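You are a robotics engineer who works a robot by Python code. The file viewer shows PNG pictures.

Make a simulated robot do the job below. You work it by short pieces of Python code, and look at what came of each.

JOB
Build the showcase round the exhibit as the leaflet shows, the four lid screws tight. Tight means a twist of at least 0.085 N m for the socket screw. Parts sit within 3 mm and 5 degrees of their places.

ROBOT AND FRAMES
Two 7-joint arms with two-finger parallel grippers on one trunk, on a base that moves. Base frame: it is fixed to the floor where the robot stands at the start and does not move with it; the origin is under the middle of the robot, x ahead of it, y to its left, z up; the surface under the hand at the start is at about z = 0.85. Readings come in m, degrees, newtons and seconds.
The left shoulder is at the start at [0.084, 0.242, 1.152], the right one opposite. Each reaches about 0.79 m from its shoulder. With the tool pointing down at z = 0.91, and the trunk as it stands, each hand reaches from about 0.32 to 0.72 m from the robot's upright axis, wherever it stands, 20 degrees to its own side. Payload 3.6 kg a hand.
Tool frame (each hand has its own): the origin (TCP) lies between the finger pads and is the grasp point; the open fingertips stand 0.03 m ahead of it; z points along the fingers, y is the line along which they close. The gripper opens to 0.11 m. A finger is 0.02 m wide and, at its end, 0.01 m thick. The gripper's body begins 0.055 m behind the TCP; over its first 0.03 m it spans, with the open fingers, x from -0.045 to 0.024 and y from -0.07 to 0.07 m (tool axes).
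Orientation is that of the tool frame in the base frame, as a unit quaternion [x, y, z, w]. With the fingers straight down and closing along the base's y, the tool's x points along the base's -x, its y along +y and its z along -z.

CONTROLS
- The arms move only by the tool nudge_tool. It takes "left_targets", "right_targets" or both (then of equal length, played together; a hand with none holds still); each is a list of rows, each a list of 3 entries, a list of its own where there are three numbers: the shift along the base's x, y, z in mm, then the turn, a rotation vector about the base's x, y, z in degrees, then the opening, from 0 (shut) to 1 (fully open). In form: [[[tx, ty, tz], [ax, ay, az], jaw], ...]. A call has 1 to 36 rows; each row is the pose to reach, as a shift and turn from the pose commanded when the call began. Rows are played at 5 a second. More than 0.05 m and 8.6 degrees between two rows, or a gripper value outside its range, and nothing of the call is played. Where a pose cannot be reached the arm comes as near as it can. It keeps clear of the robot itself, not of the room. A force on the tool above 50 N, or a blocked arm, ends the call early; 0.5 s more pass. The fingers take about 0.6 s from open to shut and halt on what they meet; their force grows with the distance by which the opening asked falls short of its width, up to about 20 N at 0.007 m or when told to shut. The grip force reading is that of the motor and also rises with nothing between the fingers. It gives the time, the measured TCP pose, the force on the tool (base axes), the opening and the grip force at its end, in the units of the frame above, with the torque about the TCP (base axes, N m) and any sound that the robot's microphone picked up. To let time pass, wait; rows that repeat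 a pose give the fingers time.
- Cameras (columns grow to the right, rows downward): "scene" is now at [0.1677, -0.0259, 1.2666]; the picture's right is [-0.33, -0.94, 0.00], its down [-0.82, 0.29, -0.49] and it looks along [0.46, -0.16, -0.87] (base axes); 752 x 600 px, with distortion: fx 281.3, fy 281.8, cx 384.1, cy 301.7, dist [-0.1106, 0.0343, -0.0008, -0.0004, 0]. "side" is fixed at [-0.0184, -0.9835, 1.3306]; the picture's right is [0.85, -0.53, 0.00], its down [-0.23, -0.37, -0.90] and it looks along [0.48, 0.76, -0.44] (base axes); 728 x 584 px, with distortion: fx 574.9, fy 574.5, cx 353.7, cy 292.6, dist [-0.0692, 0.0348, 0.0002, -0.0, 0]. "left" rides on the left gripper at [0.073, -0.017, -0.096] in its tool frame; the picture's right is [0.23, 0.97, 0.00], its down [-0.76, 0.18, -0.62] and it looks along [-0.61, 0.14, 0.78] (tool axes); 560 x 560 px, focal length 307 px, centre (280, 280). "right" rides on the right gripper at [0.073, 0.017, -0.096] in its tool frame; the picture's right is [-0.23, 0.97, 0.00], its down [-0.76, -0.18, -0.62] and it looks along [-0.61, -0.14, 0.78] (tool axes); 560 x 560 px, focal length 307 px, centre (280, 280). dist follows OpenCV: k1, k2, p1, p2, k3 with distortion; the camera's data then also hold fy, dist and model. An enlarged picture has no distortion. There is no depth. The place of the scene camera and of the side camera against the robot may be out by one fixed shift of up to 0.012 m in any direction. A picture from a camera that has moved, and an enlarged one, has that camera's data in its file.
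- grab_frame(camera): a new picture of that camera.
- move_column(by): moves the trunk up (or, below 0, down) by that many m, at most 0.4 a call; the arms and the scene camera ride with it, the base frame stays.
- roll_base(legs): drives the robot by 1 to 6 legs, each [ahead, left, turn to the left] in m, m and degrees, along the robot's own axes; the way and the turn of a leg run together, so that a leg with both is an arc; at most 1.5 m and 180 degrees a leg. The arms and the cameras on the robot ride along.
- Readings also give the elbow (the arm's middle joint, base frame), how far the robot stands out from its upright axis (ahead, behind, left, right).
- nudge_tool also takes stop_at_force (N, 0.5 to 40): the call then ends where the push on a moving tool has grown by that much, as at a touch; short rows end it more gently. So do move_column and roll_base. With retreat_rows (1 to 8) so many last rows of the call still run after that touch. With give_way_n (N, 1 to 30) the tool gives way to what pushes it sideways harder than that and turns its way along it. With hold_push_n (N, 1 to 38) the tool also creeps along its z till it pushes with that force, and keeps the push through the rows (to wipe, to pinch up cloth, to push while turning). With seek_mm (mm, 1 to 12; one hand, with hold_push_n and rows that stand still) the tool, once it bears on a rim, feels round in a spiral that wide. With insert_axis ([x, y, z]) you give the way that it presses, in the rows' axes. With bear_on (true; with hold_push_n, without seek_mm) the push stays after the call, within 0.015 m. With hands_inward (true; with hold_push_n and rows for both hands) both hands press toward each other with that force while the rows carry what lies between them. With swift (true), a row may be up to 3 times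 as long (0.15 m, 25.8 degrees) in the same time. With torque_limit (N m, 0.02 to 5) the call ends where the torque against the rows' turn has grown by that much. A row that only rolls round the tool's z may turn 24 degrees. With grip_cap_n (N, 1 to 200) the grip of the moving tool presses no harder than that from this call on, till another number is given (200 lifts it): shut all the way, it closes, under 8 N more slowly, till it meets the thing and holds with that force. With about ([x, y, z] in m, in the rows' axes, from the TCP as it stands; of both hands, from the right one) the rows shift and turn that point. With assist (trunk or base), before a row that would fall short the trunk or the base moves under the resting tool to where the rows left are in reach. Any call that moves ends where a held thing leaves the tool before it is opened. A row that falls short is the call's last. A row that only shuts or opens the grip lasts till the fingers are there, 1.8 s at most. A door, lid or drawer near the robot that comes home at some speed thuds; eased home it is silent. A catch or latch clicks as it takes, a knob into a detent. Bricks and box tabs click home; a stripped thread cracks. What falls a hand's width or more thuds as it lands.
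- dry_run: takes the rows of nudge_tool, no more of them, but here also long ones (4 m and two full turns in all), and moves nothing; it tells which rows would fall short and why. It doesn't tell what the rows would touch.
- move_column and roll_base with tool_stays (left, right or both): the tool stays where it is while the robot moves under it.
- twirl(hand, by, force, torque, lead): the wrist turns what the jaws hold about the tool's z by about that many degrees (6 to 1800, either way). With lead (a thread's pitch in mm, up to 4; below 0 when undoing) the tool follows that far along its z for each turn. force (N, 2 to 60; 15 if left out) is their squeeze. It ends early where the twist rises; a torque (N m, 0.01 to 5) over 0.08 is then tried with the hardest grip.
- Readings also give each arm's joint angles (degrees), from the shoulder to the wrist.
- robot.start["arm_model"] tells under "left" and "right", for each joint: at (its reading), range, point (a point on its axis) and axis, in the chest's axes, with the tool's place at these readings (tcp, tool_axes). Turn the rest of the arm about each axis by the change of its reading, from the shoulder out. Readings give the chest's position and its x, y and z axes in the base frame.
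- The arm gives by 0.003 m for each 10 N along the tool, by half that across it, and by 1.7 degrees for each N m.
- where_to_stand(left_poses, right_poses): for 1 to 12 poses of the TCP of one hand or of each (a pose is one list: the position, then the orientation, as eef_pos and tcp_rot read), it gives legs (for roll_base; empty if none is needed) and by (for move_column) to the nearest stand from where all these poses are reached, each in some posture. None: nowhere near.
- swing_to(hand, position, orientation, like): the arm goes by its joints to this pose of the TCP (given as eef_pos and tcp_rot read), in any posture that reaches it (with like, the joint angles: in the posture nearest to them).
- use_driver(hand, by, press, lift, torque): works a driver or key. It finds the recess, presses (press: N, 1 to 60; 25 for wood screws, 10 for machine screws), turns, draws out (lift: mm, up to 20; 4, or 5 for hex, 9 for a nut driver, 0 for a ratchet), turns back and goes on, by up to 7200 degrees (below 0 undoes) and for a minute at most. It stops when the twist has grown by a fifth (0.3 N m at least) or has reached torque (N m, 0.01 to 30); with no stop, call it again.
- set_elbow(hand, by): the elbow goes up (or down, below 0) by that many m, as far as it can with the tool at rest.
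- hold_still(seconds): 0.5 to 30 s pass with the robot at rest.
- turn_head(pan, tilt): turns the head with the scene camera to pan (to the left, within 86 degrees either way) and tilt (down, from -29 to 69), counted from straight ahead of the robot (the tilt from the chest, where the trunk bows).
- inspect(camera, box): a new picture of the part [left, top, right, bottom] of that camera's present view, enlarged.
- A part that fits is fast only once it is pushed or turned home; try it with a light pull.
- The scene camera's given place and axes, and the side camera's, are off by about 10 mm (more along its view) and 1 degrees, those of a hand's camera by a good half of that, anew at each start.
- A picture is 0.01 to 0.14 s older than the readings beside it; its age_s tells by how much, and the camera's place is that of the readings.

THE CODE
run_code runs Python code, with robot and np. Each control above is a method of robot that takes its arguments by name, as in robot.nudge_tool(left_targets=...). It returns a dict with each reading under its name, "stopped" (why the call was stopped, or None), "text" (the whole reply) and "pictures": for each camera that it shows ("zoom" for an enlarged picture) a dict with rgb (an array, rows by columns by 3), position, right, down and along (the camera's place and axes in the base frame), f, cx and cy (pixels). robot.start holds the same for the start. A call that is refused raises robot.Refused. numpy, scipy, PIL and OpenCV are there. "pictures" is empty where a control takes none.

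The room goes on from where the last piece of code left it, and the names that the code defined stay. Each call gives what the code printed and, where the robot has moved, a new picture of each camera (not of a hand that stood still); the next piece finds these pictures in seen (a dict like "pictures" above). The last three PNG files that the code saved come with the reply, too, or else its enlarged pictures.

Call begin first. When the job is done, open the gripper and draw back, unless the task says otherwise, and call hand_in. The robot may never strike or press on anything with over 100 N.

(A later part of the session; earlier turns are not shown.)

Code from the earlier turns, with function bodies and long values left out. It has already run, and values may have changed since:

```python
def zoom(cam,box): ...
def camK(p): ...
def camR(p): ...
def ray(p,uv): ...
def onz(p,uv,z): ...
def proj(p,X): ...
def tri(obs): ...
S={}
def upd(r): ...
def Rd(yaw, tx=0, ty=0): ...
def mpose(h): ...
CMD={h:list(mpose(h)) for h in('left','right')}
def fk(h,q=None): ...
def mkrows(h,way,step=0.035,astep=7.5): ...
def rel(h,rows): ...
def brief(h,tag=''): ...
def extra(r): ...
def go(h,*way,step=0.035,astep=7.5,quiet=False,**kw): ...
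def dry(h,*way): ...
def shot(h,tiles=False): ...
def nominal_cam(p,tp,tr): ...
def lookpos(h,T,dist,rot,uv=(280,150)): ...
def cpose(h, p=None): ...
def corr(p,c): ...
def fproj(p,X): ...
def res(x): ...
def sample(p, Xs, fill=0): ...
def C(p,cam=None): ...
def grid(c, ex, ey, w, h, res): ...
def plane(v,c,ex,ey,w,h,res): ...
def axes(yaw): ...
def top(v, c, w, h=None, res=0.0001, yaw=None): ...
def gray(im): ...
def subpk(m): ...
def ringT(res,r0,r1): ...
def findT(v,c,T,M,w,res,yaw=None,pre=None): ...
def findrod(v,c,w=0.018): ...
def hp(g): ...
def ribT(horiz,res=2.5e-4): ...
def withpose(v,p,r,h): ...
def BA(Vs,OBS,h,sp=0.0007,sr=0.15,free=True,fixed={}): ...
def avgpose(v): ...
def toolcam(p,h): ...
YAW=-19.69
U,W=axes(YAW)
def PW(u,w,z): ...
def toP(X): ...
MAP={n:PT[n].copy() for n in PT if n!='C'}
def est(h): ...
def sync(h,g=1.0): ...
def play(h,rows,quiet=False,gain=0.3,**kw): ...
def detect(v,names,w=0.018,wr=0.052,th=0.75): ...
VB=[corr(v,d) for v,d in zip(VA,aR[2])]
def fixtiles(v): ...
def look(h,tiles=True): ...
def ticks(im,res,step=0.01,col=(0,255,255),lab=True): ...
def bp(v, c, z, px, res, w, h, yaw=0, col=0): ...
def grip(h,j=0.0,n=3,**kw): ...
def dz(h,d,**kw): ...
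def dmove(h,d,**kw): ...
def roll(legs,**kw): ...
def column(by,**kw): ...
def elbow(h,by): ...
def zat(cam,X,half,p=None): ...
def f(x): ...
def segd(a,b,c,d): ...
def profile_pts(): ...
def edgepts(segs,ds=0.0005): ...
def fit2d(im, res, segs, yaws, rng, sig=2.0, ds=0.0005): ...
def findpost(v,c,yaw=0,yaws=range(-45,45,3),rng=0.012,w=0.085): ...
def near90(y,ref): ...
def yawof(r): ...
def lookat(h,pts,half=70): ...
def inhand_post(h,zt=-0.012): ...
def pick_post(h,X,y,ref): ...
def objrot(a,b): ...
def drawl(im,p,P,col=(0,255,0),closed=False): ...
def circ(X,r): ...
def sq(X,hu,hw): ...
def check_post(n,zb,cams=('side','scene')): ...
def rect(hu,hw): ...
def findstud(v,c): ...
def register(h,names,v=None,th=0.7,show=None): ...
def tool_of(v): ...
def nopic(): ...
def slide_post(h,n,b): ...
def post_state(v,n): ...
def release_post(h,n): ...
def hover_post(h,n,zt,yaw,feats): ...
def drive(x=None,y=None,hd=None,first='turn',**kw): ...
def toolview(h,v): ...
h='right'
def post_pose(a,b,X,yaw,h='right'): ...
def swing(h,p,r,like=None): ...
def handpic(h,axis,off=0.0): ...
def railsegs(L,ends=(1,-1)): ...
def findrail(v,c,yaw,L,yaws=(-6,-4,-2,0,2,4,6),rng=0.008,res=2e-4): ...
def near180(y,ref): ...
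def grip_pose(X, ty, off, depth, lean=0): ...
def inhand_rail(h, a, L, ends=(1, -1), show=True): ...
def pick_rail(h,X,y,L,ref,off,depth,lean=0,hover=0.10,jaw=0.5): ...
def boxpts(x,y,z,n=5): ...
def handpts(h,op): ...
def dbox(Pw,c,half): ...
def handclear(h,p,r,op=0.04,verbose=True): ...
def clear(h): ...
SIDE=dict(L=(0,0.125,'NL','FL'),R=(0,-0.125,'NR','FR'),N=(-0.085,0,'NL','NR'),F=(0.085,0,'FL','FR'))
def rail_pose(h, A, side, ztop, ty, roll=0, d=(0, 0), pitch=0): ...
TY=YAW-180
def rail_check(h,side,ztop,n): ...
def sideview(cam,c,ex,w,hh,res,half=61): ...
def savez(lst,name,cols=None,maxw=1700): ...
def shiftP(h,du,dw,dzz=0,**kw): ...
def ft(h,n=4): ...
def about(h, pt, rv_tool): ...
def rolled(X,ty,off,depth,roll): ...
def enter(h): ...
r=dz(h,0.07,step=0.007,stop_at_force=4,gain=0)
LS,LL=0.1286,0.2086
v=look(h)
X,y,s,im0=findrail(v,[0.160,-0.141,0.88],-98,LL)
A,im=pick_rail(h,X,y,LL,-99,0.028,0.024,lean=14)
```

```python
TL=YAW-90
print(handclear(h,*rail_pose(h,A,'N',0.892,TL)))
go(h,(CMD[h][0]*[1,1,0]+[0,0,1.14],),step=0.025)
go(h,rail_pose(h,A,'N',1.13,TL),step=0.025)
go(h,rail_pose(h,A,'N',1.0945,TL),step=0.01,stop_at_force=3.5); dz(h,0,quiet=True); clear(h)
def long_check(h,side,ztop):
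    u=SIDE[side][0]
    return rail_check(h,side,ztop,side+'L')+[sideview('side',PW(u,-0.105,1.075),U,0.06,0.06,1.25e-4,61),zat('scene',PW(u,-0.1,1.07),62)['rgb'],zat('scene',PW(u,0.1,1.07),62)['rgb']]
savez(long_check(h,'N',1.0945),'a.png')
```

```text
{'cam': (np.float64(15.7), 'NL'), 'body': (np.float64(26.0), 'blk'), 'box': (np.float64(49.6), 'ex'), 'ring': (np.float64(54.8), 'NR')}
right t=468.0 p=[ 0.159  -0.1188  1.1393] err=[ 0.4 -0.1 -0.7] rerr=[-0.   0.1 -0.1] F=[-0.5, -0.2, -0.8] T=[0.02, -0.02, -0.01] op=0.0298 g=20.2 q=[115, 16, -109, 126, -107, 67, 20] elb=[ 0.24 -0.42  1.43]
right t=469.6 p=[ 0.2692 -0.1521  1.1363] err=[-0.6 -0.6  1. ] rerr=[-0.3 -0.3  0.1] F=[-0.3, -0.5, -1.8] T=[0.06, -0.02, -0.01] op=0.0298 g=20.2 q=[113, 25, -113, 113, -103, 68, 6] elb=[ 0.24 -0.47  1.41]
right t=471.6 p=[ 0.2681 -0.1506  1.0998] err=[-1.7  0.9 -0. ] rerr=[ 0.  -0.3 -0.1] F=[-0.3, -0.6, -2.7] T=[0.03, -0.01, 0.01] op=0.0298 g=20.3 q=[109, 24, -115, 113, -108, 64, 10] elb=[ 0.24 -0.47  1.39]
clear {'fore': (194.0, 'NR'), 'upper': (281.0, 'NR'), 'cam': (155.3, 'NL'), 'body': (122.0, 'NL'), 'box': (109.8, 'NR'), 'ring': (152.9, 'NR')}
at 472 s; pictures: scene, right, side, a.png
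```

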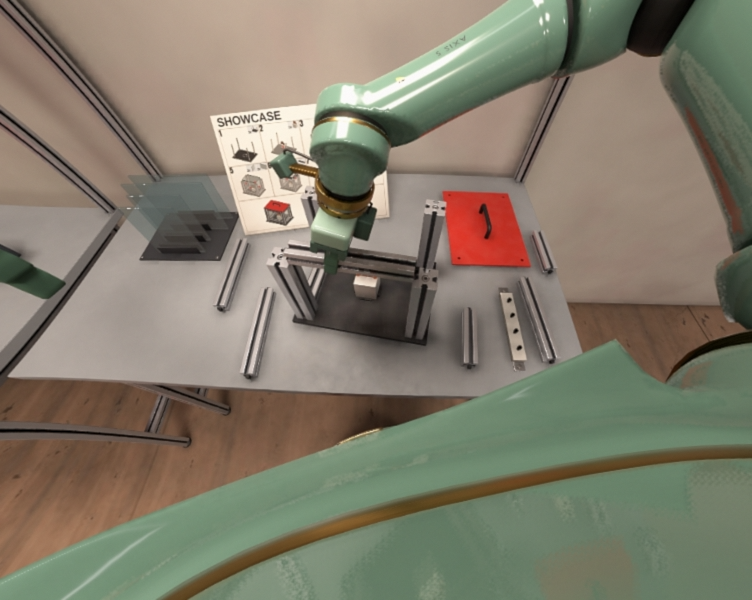

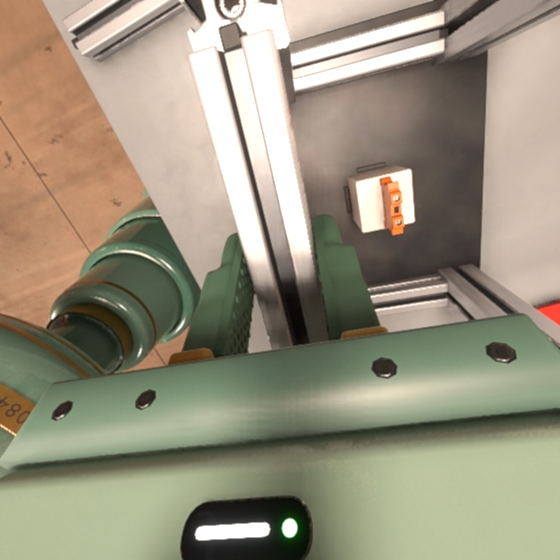

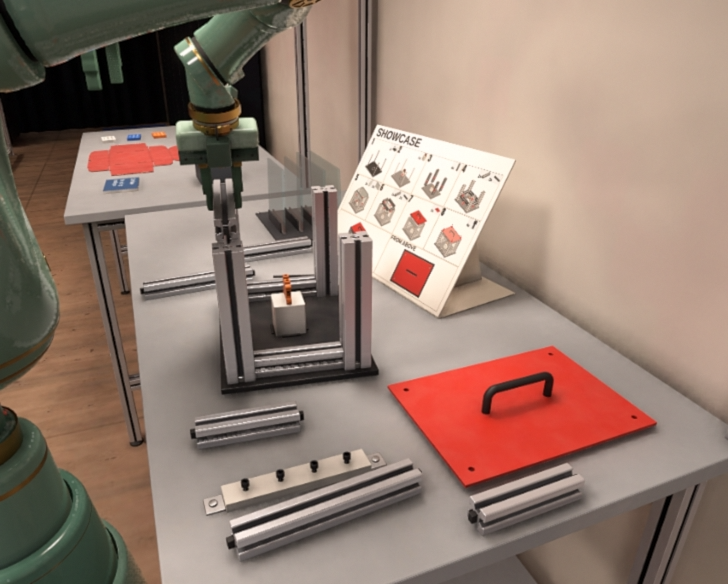

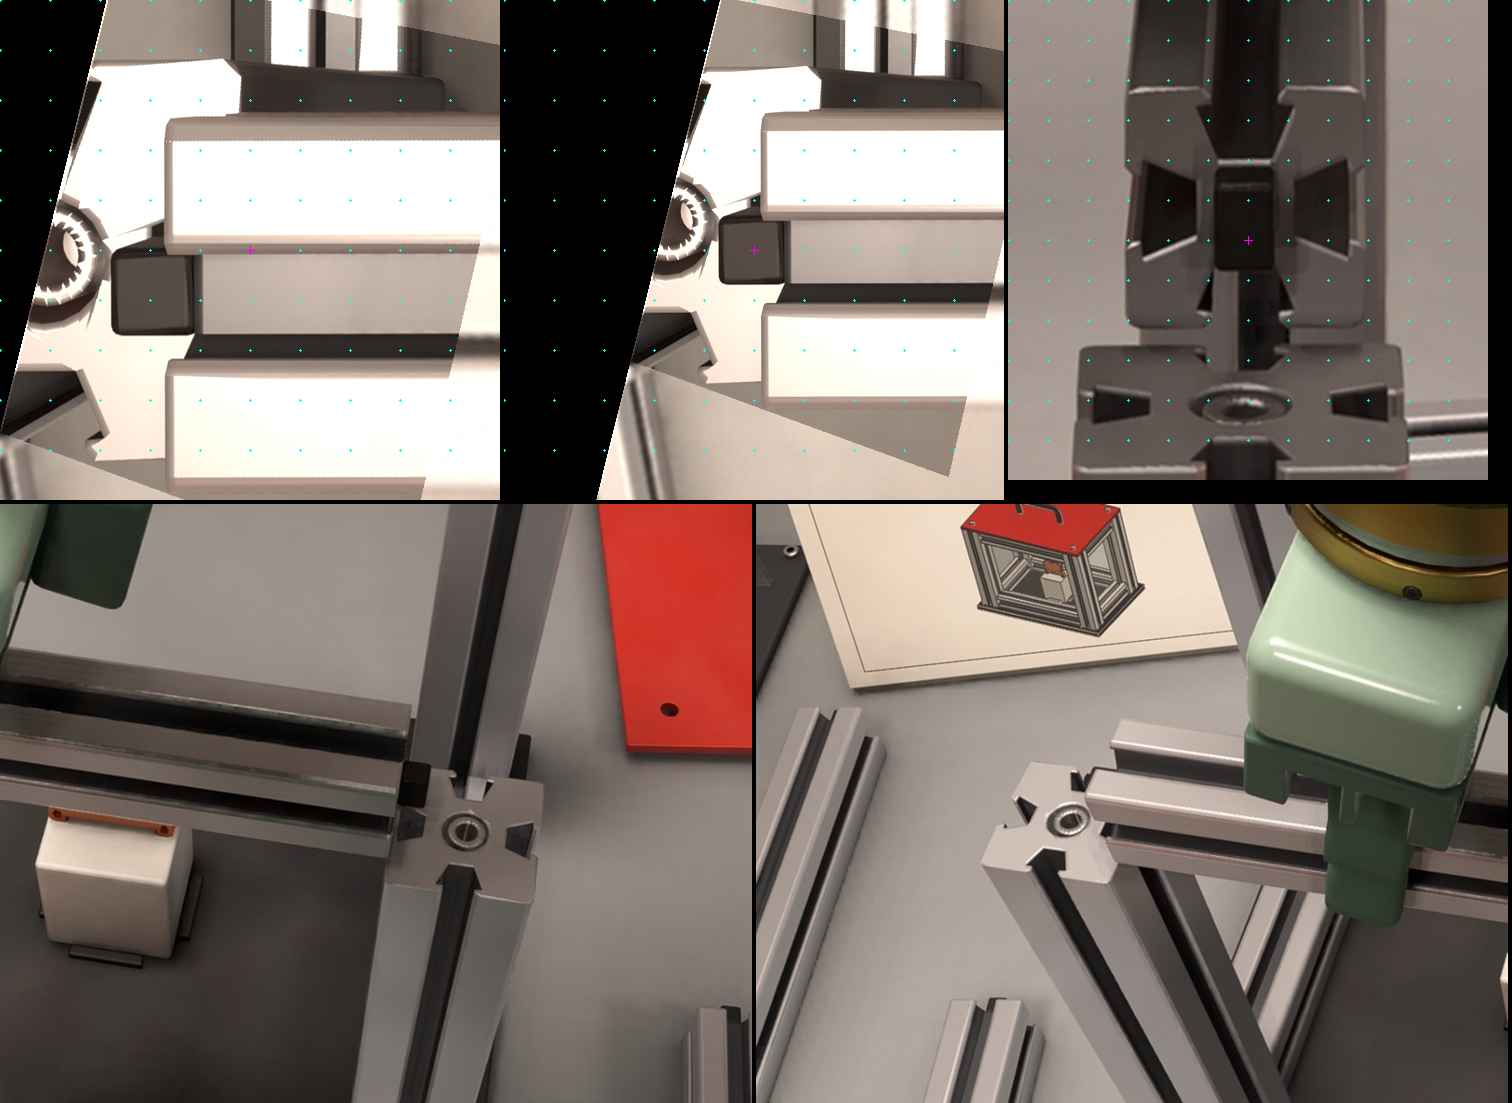

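```python
shiftP(h,-0.15,0.8,0,quiet=True)
ok=enter(h); clear(h)
savez(long_check(h,'N',est(h)[0][2]-A[2]),'a.png')
```

```text
right t=473.9 p=[ 0.2698 -0.1489  1.0923] err=[ 0.4  1.5 -0.6] rerr=[ 0.  -0.1 -0.2] F=[0.1, 0.1, -2.9] T=[0.05, 0.0, 0.02] op=0.0298 g=19.7 q=[108, 24, -116, 112, -109, 64, 10] elb=[ 0.25 -0.46  1.39]
right t=476.1 p=[ 0.2702 -0.1509  1.0663] err=[ 0.8 -0.5  0.4] rerr=[ 0.  -0.1 -0.1] F=[-0.6, 0.7, -2.4] T=[0.01, 0.02, -0.03] op=0.0298 g=20.1 q=[105, 23, -118, 111, -112, 61, 13] elb=[ 0.25 -0.45  1.37]
clear {'fore': (162.0, 'NR'), 'upper': (269.0, 'NR'), 'cam': (121.8, 'NL'), 'body': (96.4, 'NL'), 'box': (86.0, 'NR'), 'ring': (123.8, 'NR')}
at 476 s; pictures: scene, right, side, a.png
```

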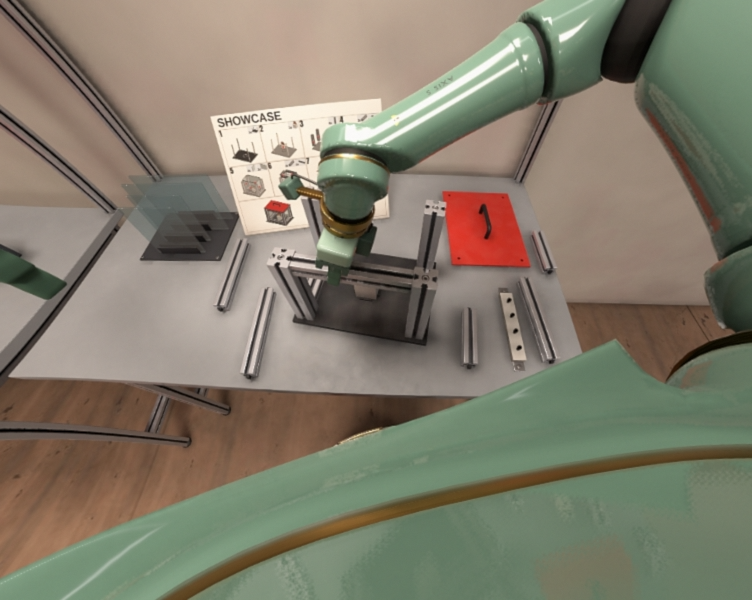

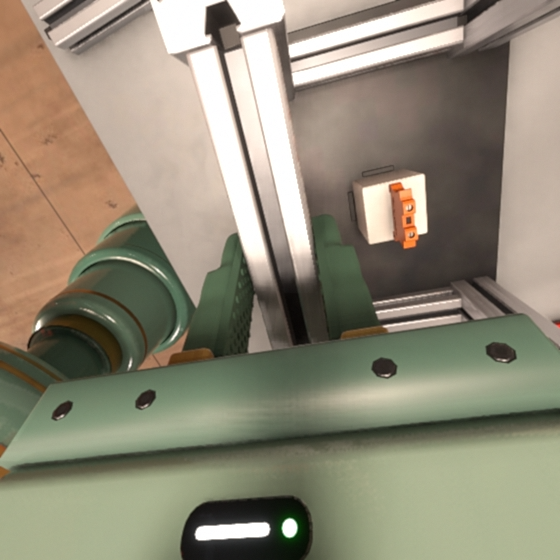

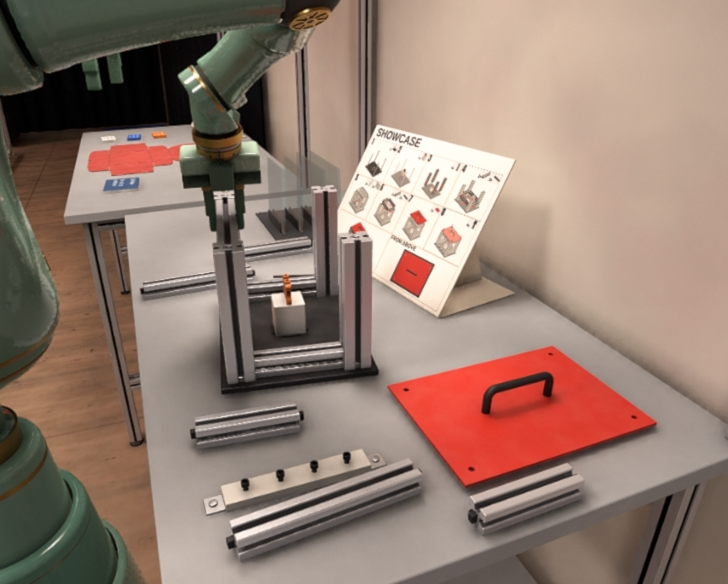

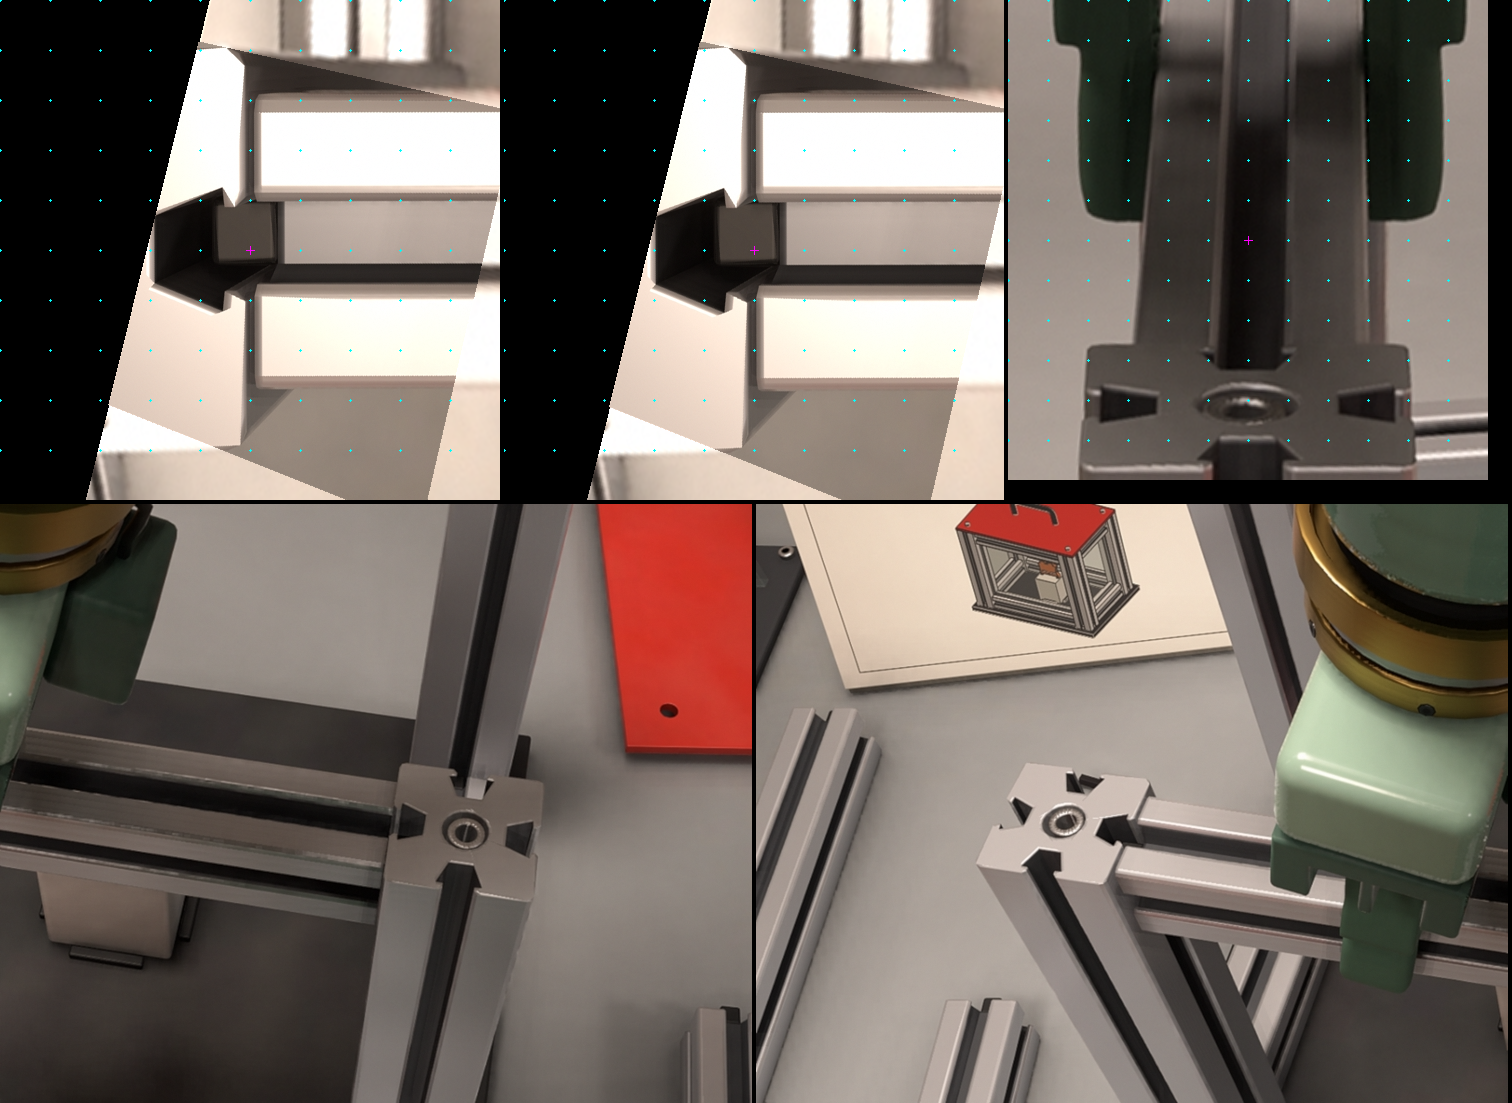

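```python
def lower_rail(h,A):
    z=lambda: est(h)[0][2]-A[2]
    r=dz(h,0.95-z(),step=0.01,stop_at_force=5,gain=0); clear(h)
    if r['bad']: return False
    r=dz(h,0.902-z(),step=0.008,stop_at_force=5,gain=0); clear(h)
    if r['bad']: return False
    r=dz(h,-0.014,step=0.001,stop_at_force=5,gain=0); print('top z',z())
    return abs(z()-0.892)<0.0022
shiftP(h,-0.9,0.1,0,quiet=True)
ok=lower_rail(h,A); print(ok)
savez([zat('scene',PW(-0.085,0,0.89),110)],'a.png')
```

```text
right t=481.6 p=[ 0.2695 -0.1498  0.9574] err=[0.9 0.2 1.5] rerr=[-0.1 -0.2 -0.2] F=[1.7, 1.2, -1.7] T=[0.02, -0.01, -0.1] op=0.0298 g=20.3 q=[92, 19, -124, 103, -123, 53, 19] elb=[ 0.25 -0.43  1.3 ]
clear {'fore': (68.0, 'NR'), 'upper': (207.0, 'NR'), 'cam': (25.5, 'NL'), 'body': (48.0, 'blk'), 'box': (58.0, 'NR'), 'ring': (62.3, 'NR')}
right t=483.9 p=[ 0.27   -0.15    0.9064] err=[ 1.4 -0.   0.1] rerr=[ 0.  -0.1 -0.1] F=[0.5, 0.4, -1.5] T=[0.02, -0.01, -0.02] op=0.0298 g=20.3 q=[85, 17, -125, 96, -126, 49, 19] elb=[ 0.25 -0.42  1.27]
clear {'fore': (31.0, 'NR'), 'upper': (170.0, 'NR'), 'cam': (14.9, 'NL'), 'body': (27.7, 'blk'), 'box': (56.6, 'ex'), 'ring': (55.6, 'NR')}
   >> stopped in row 12 (right hand): the force on the tool changed by as much as was asked; the commanded pose now lies on the row's line, as far along as the tool got
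STOP right t=486.9 p=[ 0.2702 -0.1493  0.8978] err=[ 1.6  0.7 -8.5] rerr=[-0.1 -0.1 -0.1] F=[0.5, 0.6, -1.6] T=[-0.03, 0.0, -0.02] op=0.0298 g=20.0 q=[84, 16, -125, 95, -126, 49, 19] elb=[ 0.25 -0.42  1.26]
top z 0.8919474564946452
True
at 487 s; pictures: scene, right, side, a.png
```

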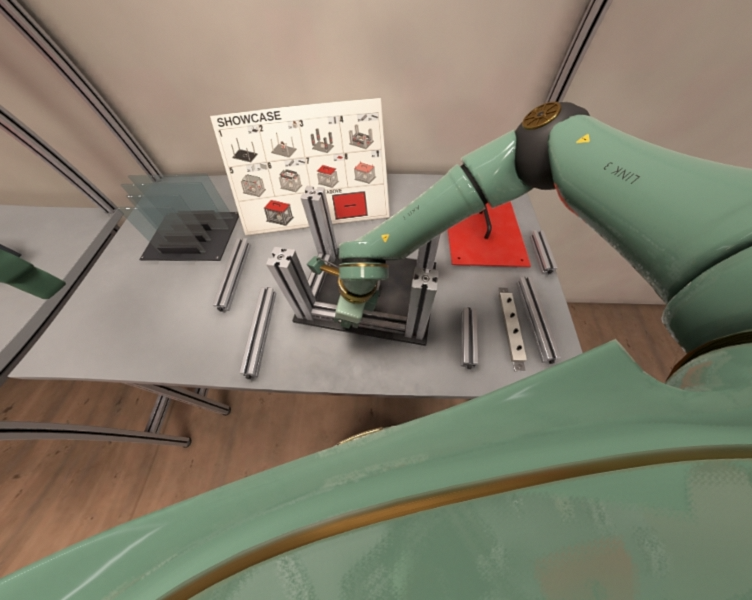

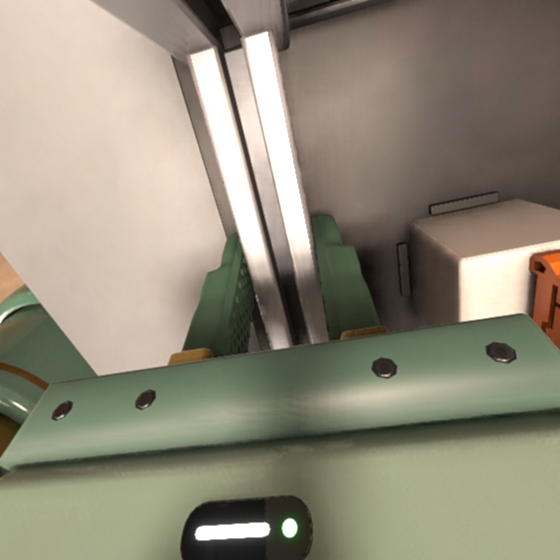

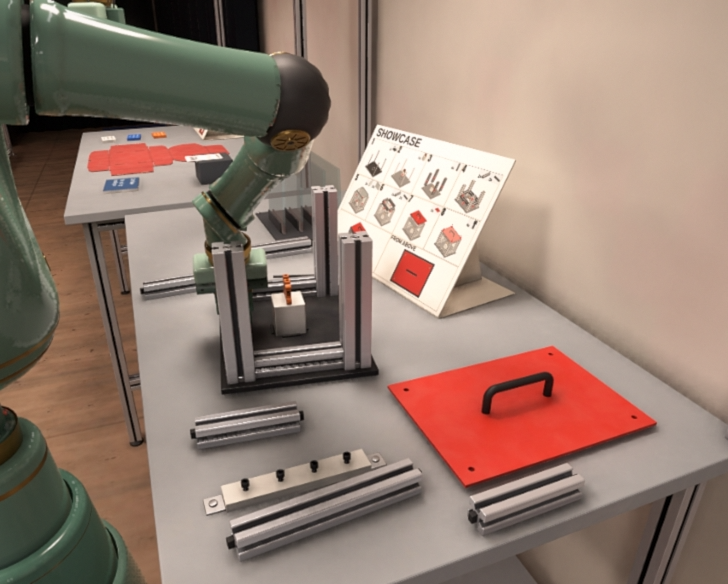

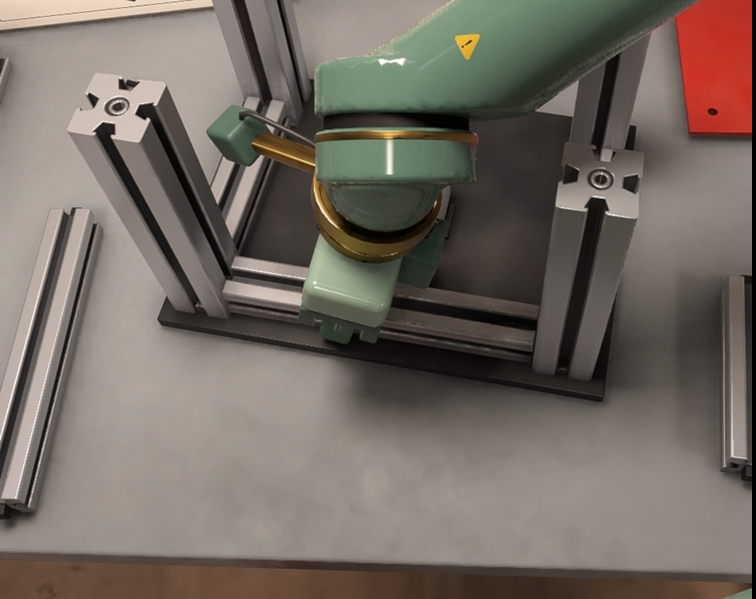

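```python
h='right'
print(S['right_opening'], est(h)[0])
grip(h,0.42); clear(h)
r=dz(h,0.07,step=0.007,stop_at_force=4,gain=0); clear(h)
if not r['bad']:
    r=dz(h,0.13,step=0.012,stop_at_force=4,gain=0); clear(h)
print(est(h)[0])
```

```text
0.0298 [ 0.2695 -0.1501  0.8973]
right t=487.8 p=[ 0.2698 -0.1496  0.8981] err=[0.3 0.5 0.8] rerr=[-0.  -0.1  0. ] F=[0.4, 0.4, 0.6] T=[0.0, 0.0, -0.01] op=0.0459 g=0.0 q=[84, 16, -125, 95, -127, 49, 19] elb=[ 0.25 -0.42  1.26]
clear {'fore': (25.0, 'NR'), 'upper': (163.0, 'NR'), 'cam': (14.6, 'NL'), 'body': (26.9, 'blk'), 'box': (50.2, 'ex'), 'ring': (55.9, 'NR')}
right t=491.0 p=[ 0.269  -0.1497  0.9678] err=[-0.5  0.4  0.5] rerr=[-0.  -0.1  0. ] F=[0.2, -0.3, 0.6] T=[0.0, -0.03, -0.03] op=0.0459 g=0.1 q=[93, 20, -122, 104, -122, 55, 18] elb=[ 0.25 -0.44  1.3 ]
clear {'fore': (77.0, 'NR'), 'upper': (213.0, 'NR'), 'cam': (31.4, 'NL'), 'body': (57.4, 'blk'), 'box': (58.2, 'NR'), 'ring': (65.3, 'NR')}
right t=496.8 p=[ 0.27   -0.151   1.0969] err=[ 0.5 -0.9 -0.4] rerr=[-0.  -0.1  0. ] F=[0.7, -0.4, -0.2] T=[0.02, -0.04, 0.0] op=0.0459 g=0.0 q=[109, 24, -115, 113, -108, 65, 10] elb=[ 0.24 -0.46  1.38]
clear {'fore': (190.0, 'NR'), 'upper': (278.0, 'NR'), 'cam': (152.5, 'NL'), 'body': (119.2, 'NL'), 'box': (108.5, 'NR'), 'ring': (151.1, 'NR')}
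[ 0.2698 -0.1504  1.0967]
at 497 s; pictures: scene, right, side
```

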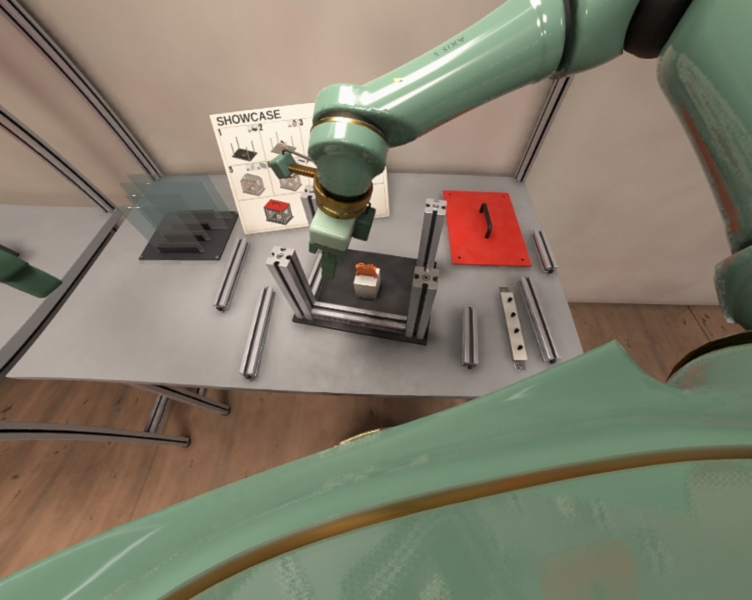

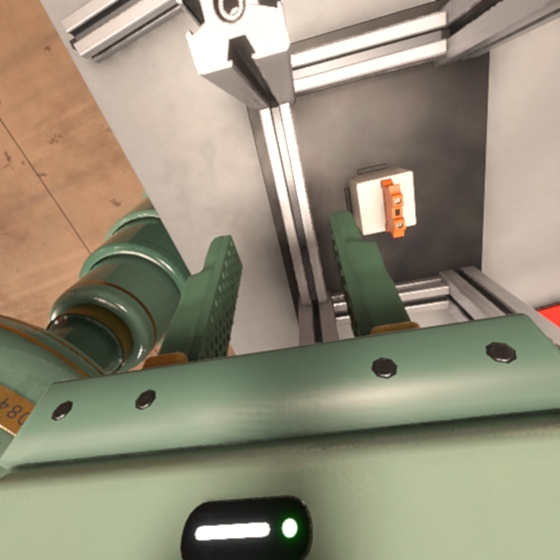

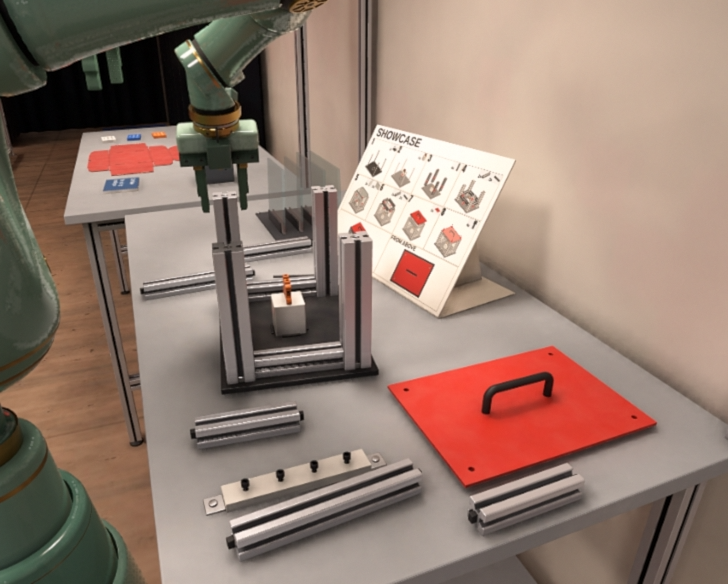

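```python
X1=np.array([0.21,-0.575,0.88])
p,tr,ln=grip_pose(X1,-185,0.028,0.024,14)
r=dz(h,0.05)
r=go(h,(np.array([0.25,-0.42,1.15]),Rd(-160)*ln),(p+[0.0,0,0.12],tr,0.45),step=0.03)
dz(h,0,quiet=True); v=look(h)
X2,y2,s,im=findrail(v,X1,-5,LL,range(-10,11,2),0.015); print(X2,y2,s)
savez([im,ticks(top(v,X2,0.2,0.28,res=3e-4,yaw=y2)[0],3e-4)],'a.png')
```

```text
right t=497.7 p=[ 0.2694 -0.1495  1.1468] err=[-0.1  0.6 -0.5] rerr=[-0.1 -0.1 -0.1] F=[-0.4, 0.7, -0.2] T=[0.03, 0.04, 0.0] op=0.0459 g=0.0 q=[114, 25, -111, 113, -102, 70, 6] elb=[ 0.24 -0.47  1.41]
right t=501.8 p=[ 0.231  -0.5776  1.0045] err=[ 0.3 -0.8 -0.6] rerr=[-0.   0.1  0.5] F=[-0.1, -0.4, -0.3] T=[0.0, -0.02, 0.0] op=0.0499 g=0.1 q=[103, 101, -127, 127, -140, 70, 30] elb=[-0.04 -0.72  1.3 ]
[ 0.2098 -0.5783  0.88  ] -6.089074440909596 0.7290790681541728
at 502 s; pictures: scene, right, side, a.png
```

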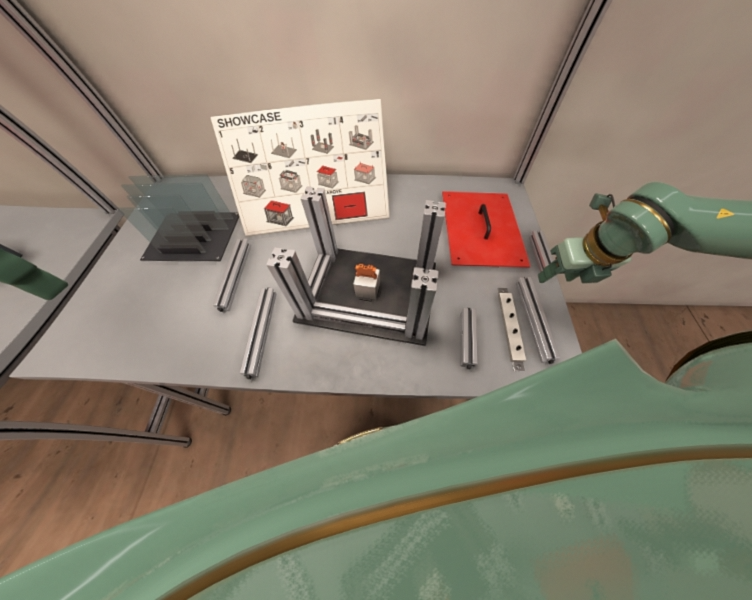

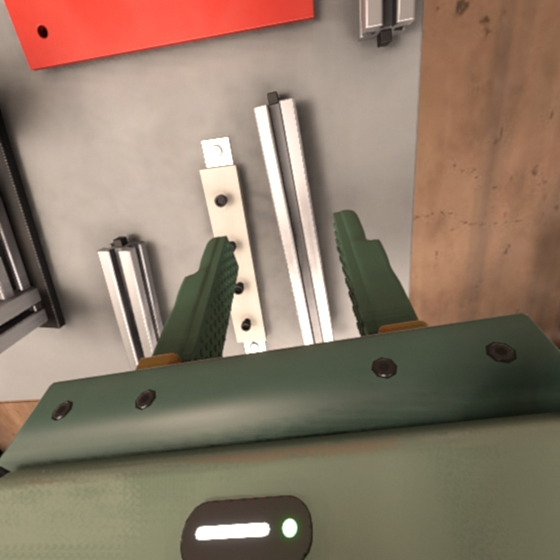

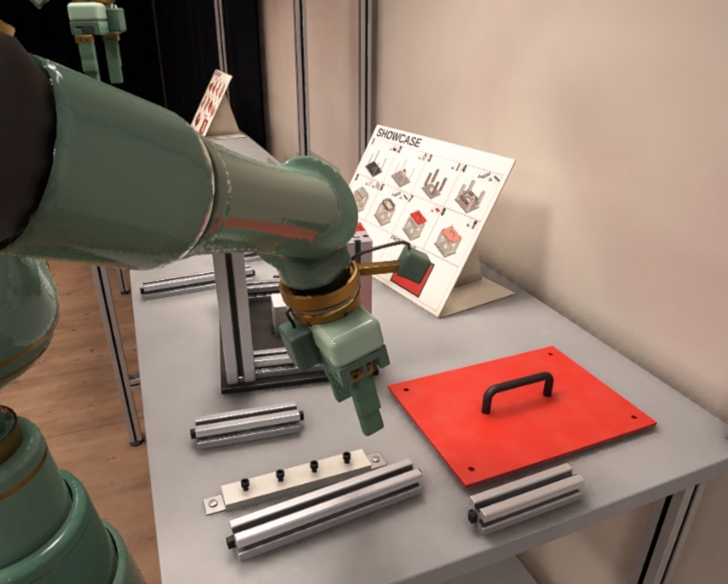

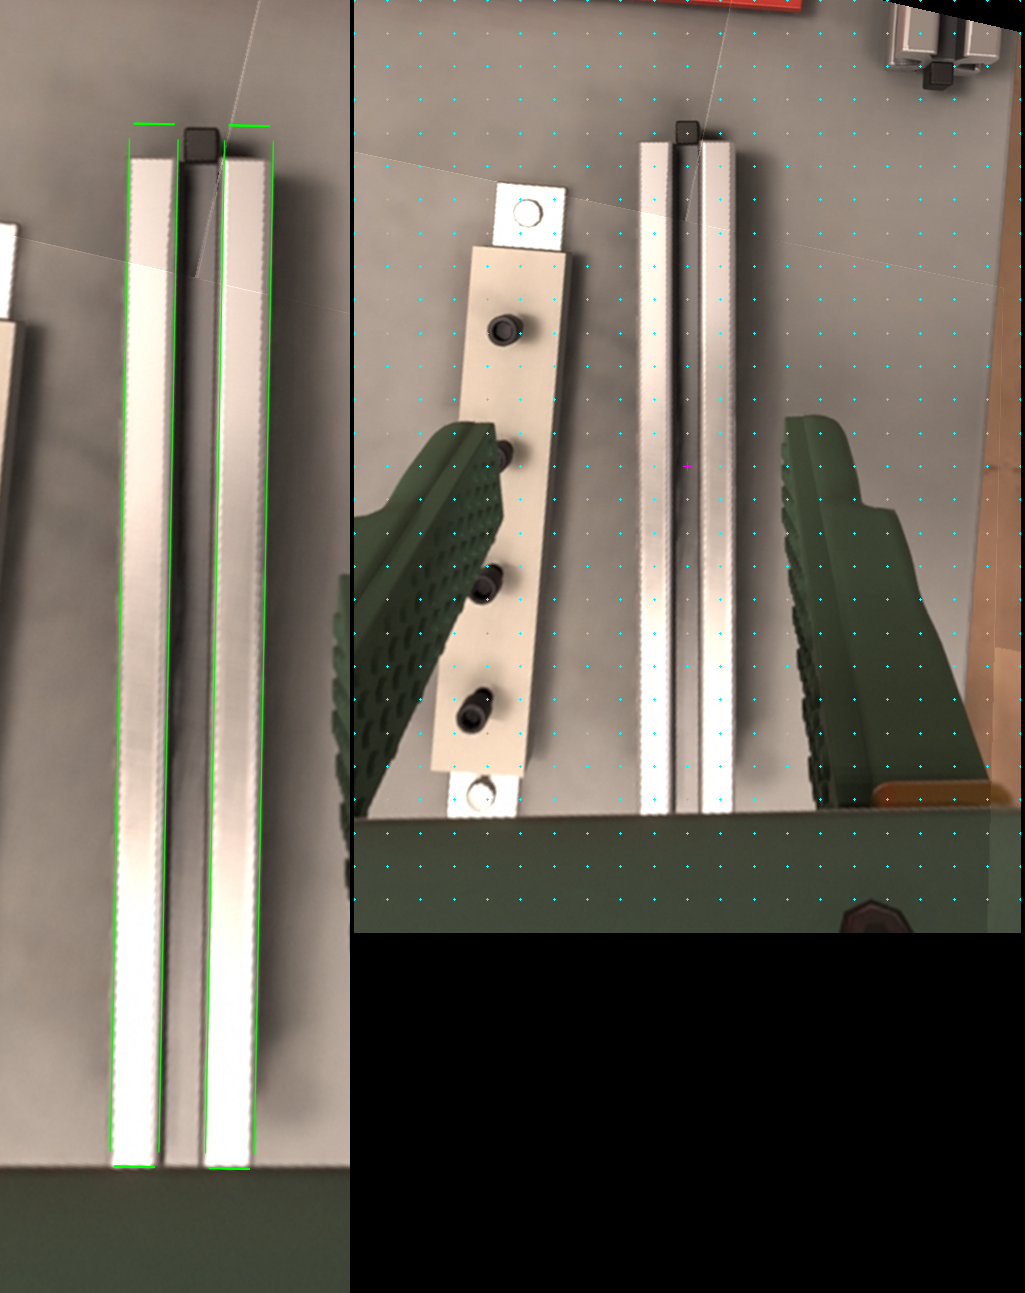

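```python
X1=X2-axes(y2)[0]*0.007
r=dmove(h,[-0.03,0.003,0.0]); dz(h,0,quiet=True); v=look(h)
X2,y2,s,im=findrail(v,X1,y2,LL,(-2,0,2),0.004); print(X2,y2,s,(X2-X1)*1000)
savez([im],'a.png')
```

```text
right t=502.8 p=[ 0.2008 -0.5737  1.0057] err=[0.3 0.9 0.9] rerr=[ 0.  -0.  -0.1] F=[0.5, 0.3, 0.4] T=[-0.01, 0.02, -0.02] op=0.0499 g=0.1 q=[101, 105, -128, 132, -144, 70, 32] elb=[-0.06 -0.72  1.3 ]
[ 0.2027 -0.5778  0.88  ] -6.234453526894648 0.7450436485979323 [-0.1519 -0.197   0.    ]
at 503 s; pictures: scene, right, side, a.png
```

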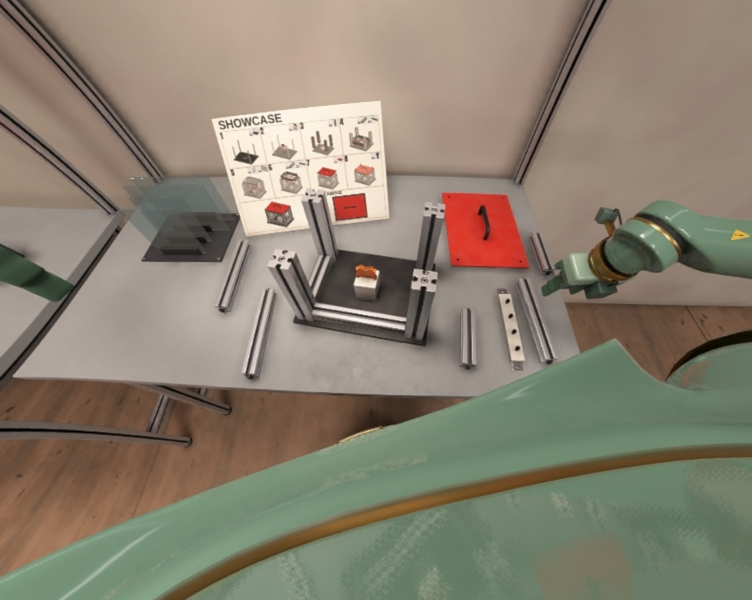

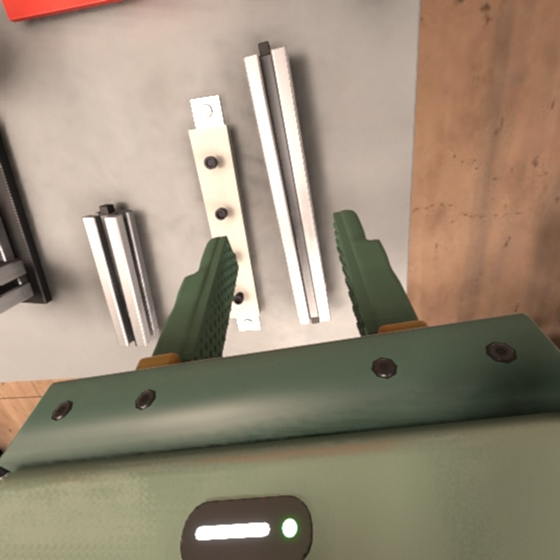

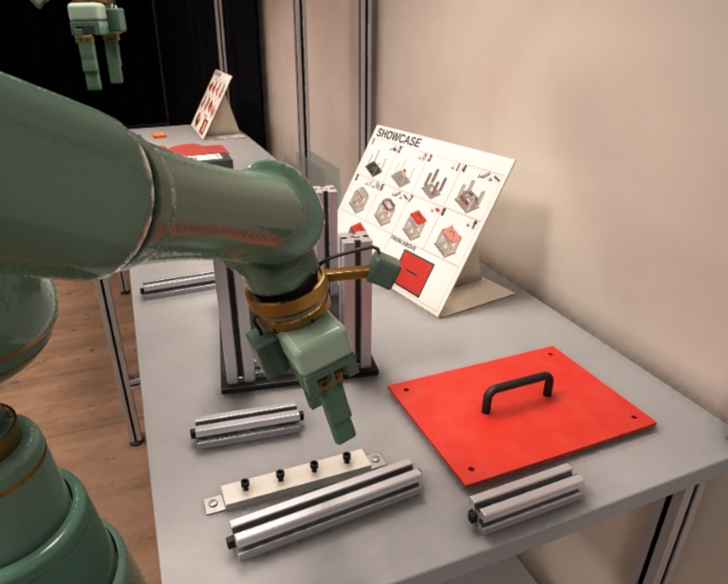

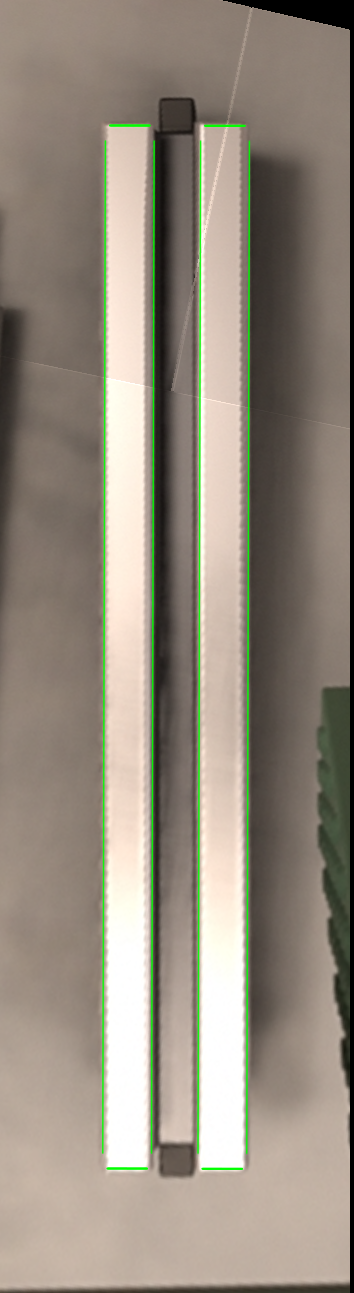

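```python
res=pick_rail(h,X2,y2,LL,-185,0.028,0.024,14,hover=0.10,jaw=0.40)
A,im=res
r=dz(h,0.06,step=0.01)
im2=inhand_rail(h,A,LL)
savez([im,im2],'a.png')
```

```text
right t=504.5 p=[ 0.2467 -0.5817  0.986 ] err=[-1.4  1.1  0.9] rerr=[-0.1 -0.1  0.1] F=[0.6, 0.1, 0.4] T=[0.01, 0.0, 0.01] op=0.0437 g=0.1 q=[100, 95, -130, 121, -139, 62, 38] elb=[-0.01 -0.72  1.31]
rail [ 0.2034 -0.5773  0.88  ] -6.08 0.63 [0.7 0.5 0. ]
clear {'fore': (242.0, 'NR'), 'upper': (327.0, 'NR'), 'cam': (243.1, 'FR'), 'body': (194.7, 'FR'), 'box': (243.3, 'NR'), 'ring': (229.9, 'FR')}
right t=508.2 p=[ 0.2224 -0.5799  0.8859] err=[-1.4 -0.2  0.8] rerr=[ 0.1  0.2 -0. ] F=[0.0, 0.2, 0.6] T=[0.03, 0.03, 0.01] op=0.0437 g=0.0 q=[81, 82, -133, 112, -151, 42, 65] elb=[ 0.05 -0.7   1.3 ]
right t=509.3 p=[ 0.2223 -0.58    0.8856] err=[-1.3 -0.1  0.5] rerr=[-0.1  0.2 -0. ] F=[-0.1, 0.1, 0.5] T=[0.03, -0.05, -0.01] op=0.0296 g=19.7 q=[81, 82, -133, 112, -151, 42, 65] elb=[ 0.05 -0.7   1.3 ]
rail top middle in the tool [-0.0202  0.      0.005 ]
right t=510.4 p=[ 0.2224 -0.5783  0.9056] err=[-1.2  1.6  0.5] rerr=[-0.1  0.2 -0. ] F=[0.2, 0.9, -1.8] T=[0.02, -0.05, -0.01] op=0.0296 g=20.4 q=[84, 86, -132, 115, -148, 46, 59] elb=[ 0.03 -0.71  1.3 ]
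right t=512.0 p=[ 0.2245 -0.5783  0.965 ] err=[ 1.   1.4 -0.1] rerr=[-0.   0.2 -0. ] F=[-1.3, 0.2, -2.0] T=[-0.02, -0.05, -0.01] op=0.0296 g=19.8 q=[88, 96, -124, 123, -143, 59, 43] elb=[-0.01 -0.72  1.32]
picture scaled to (743, 1950)
at 512 s; pictures: scene, right, side, a.png
```

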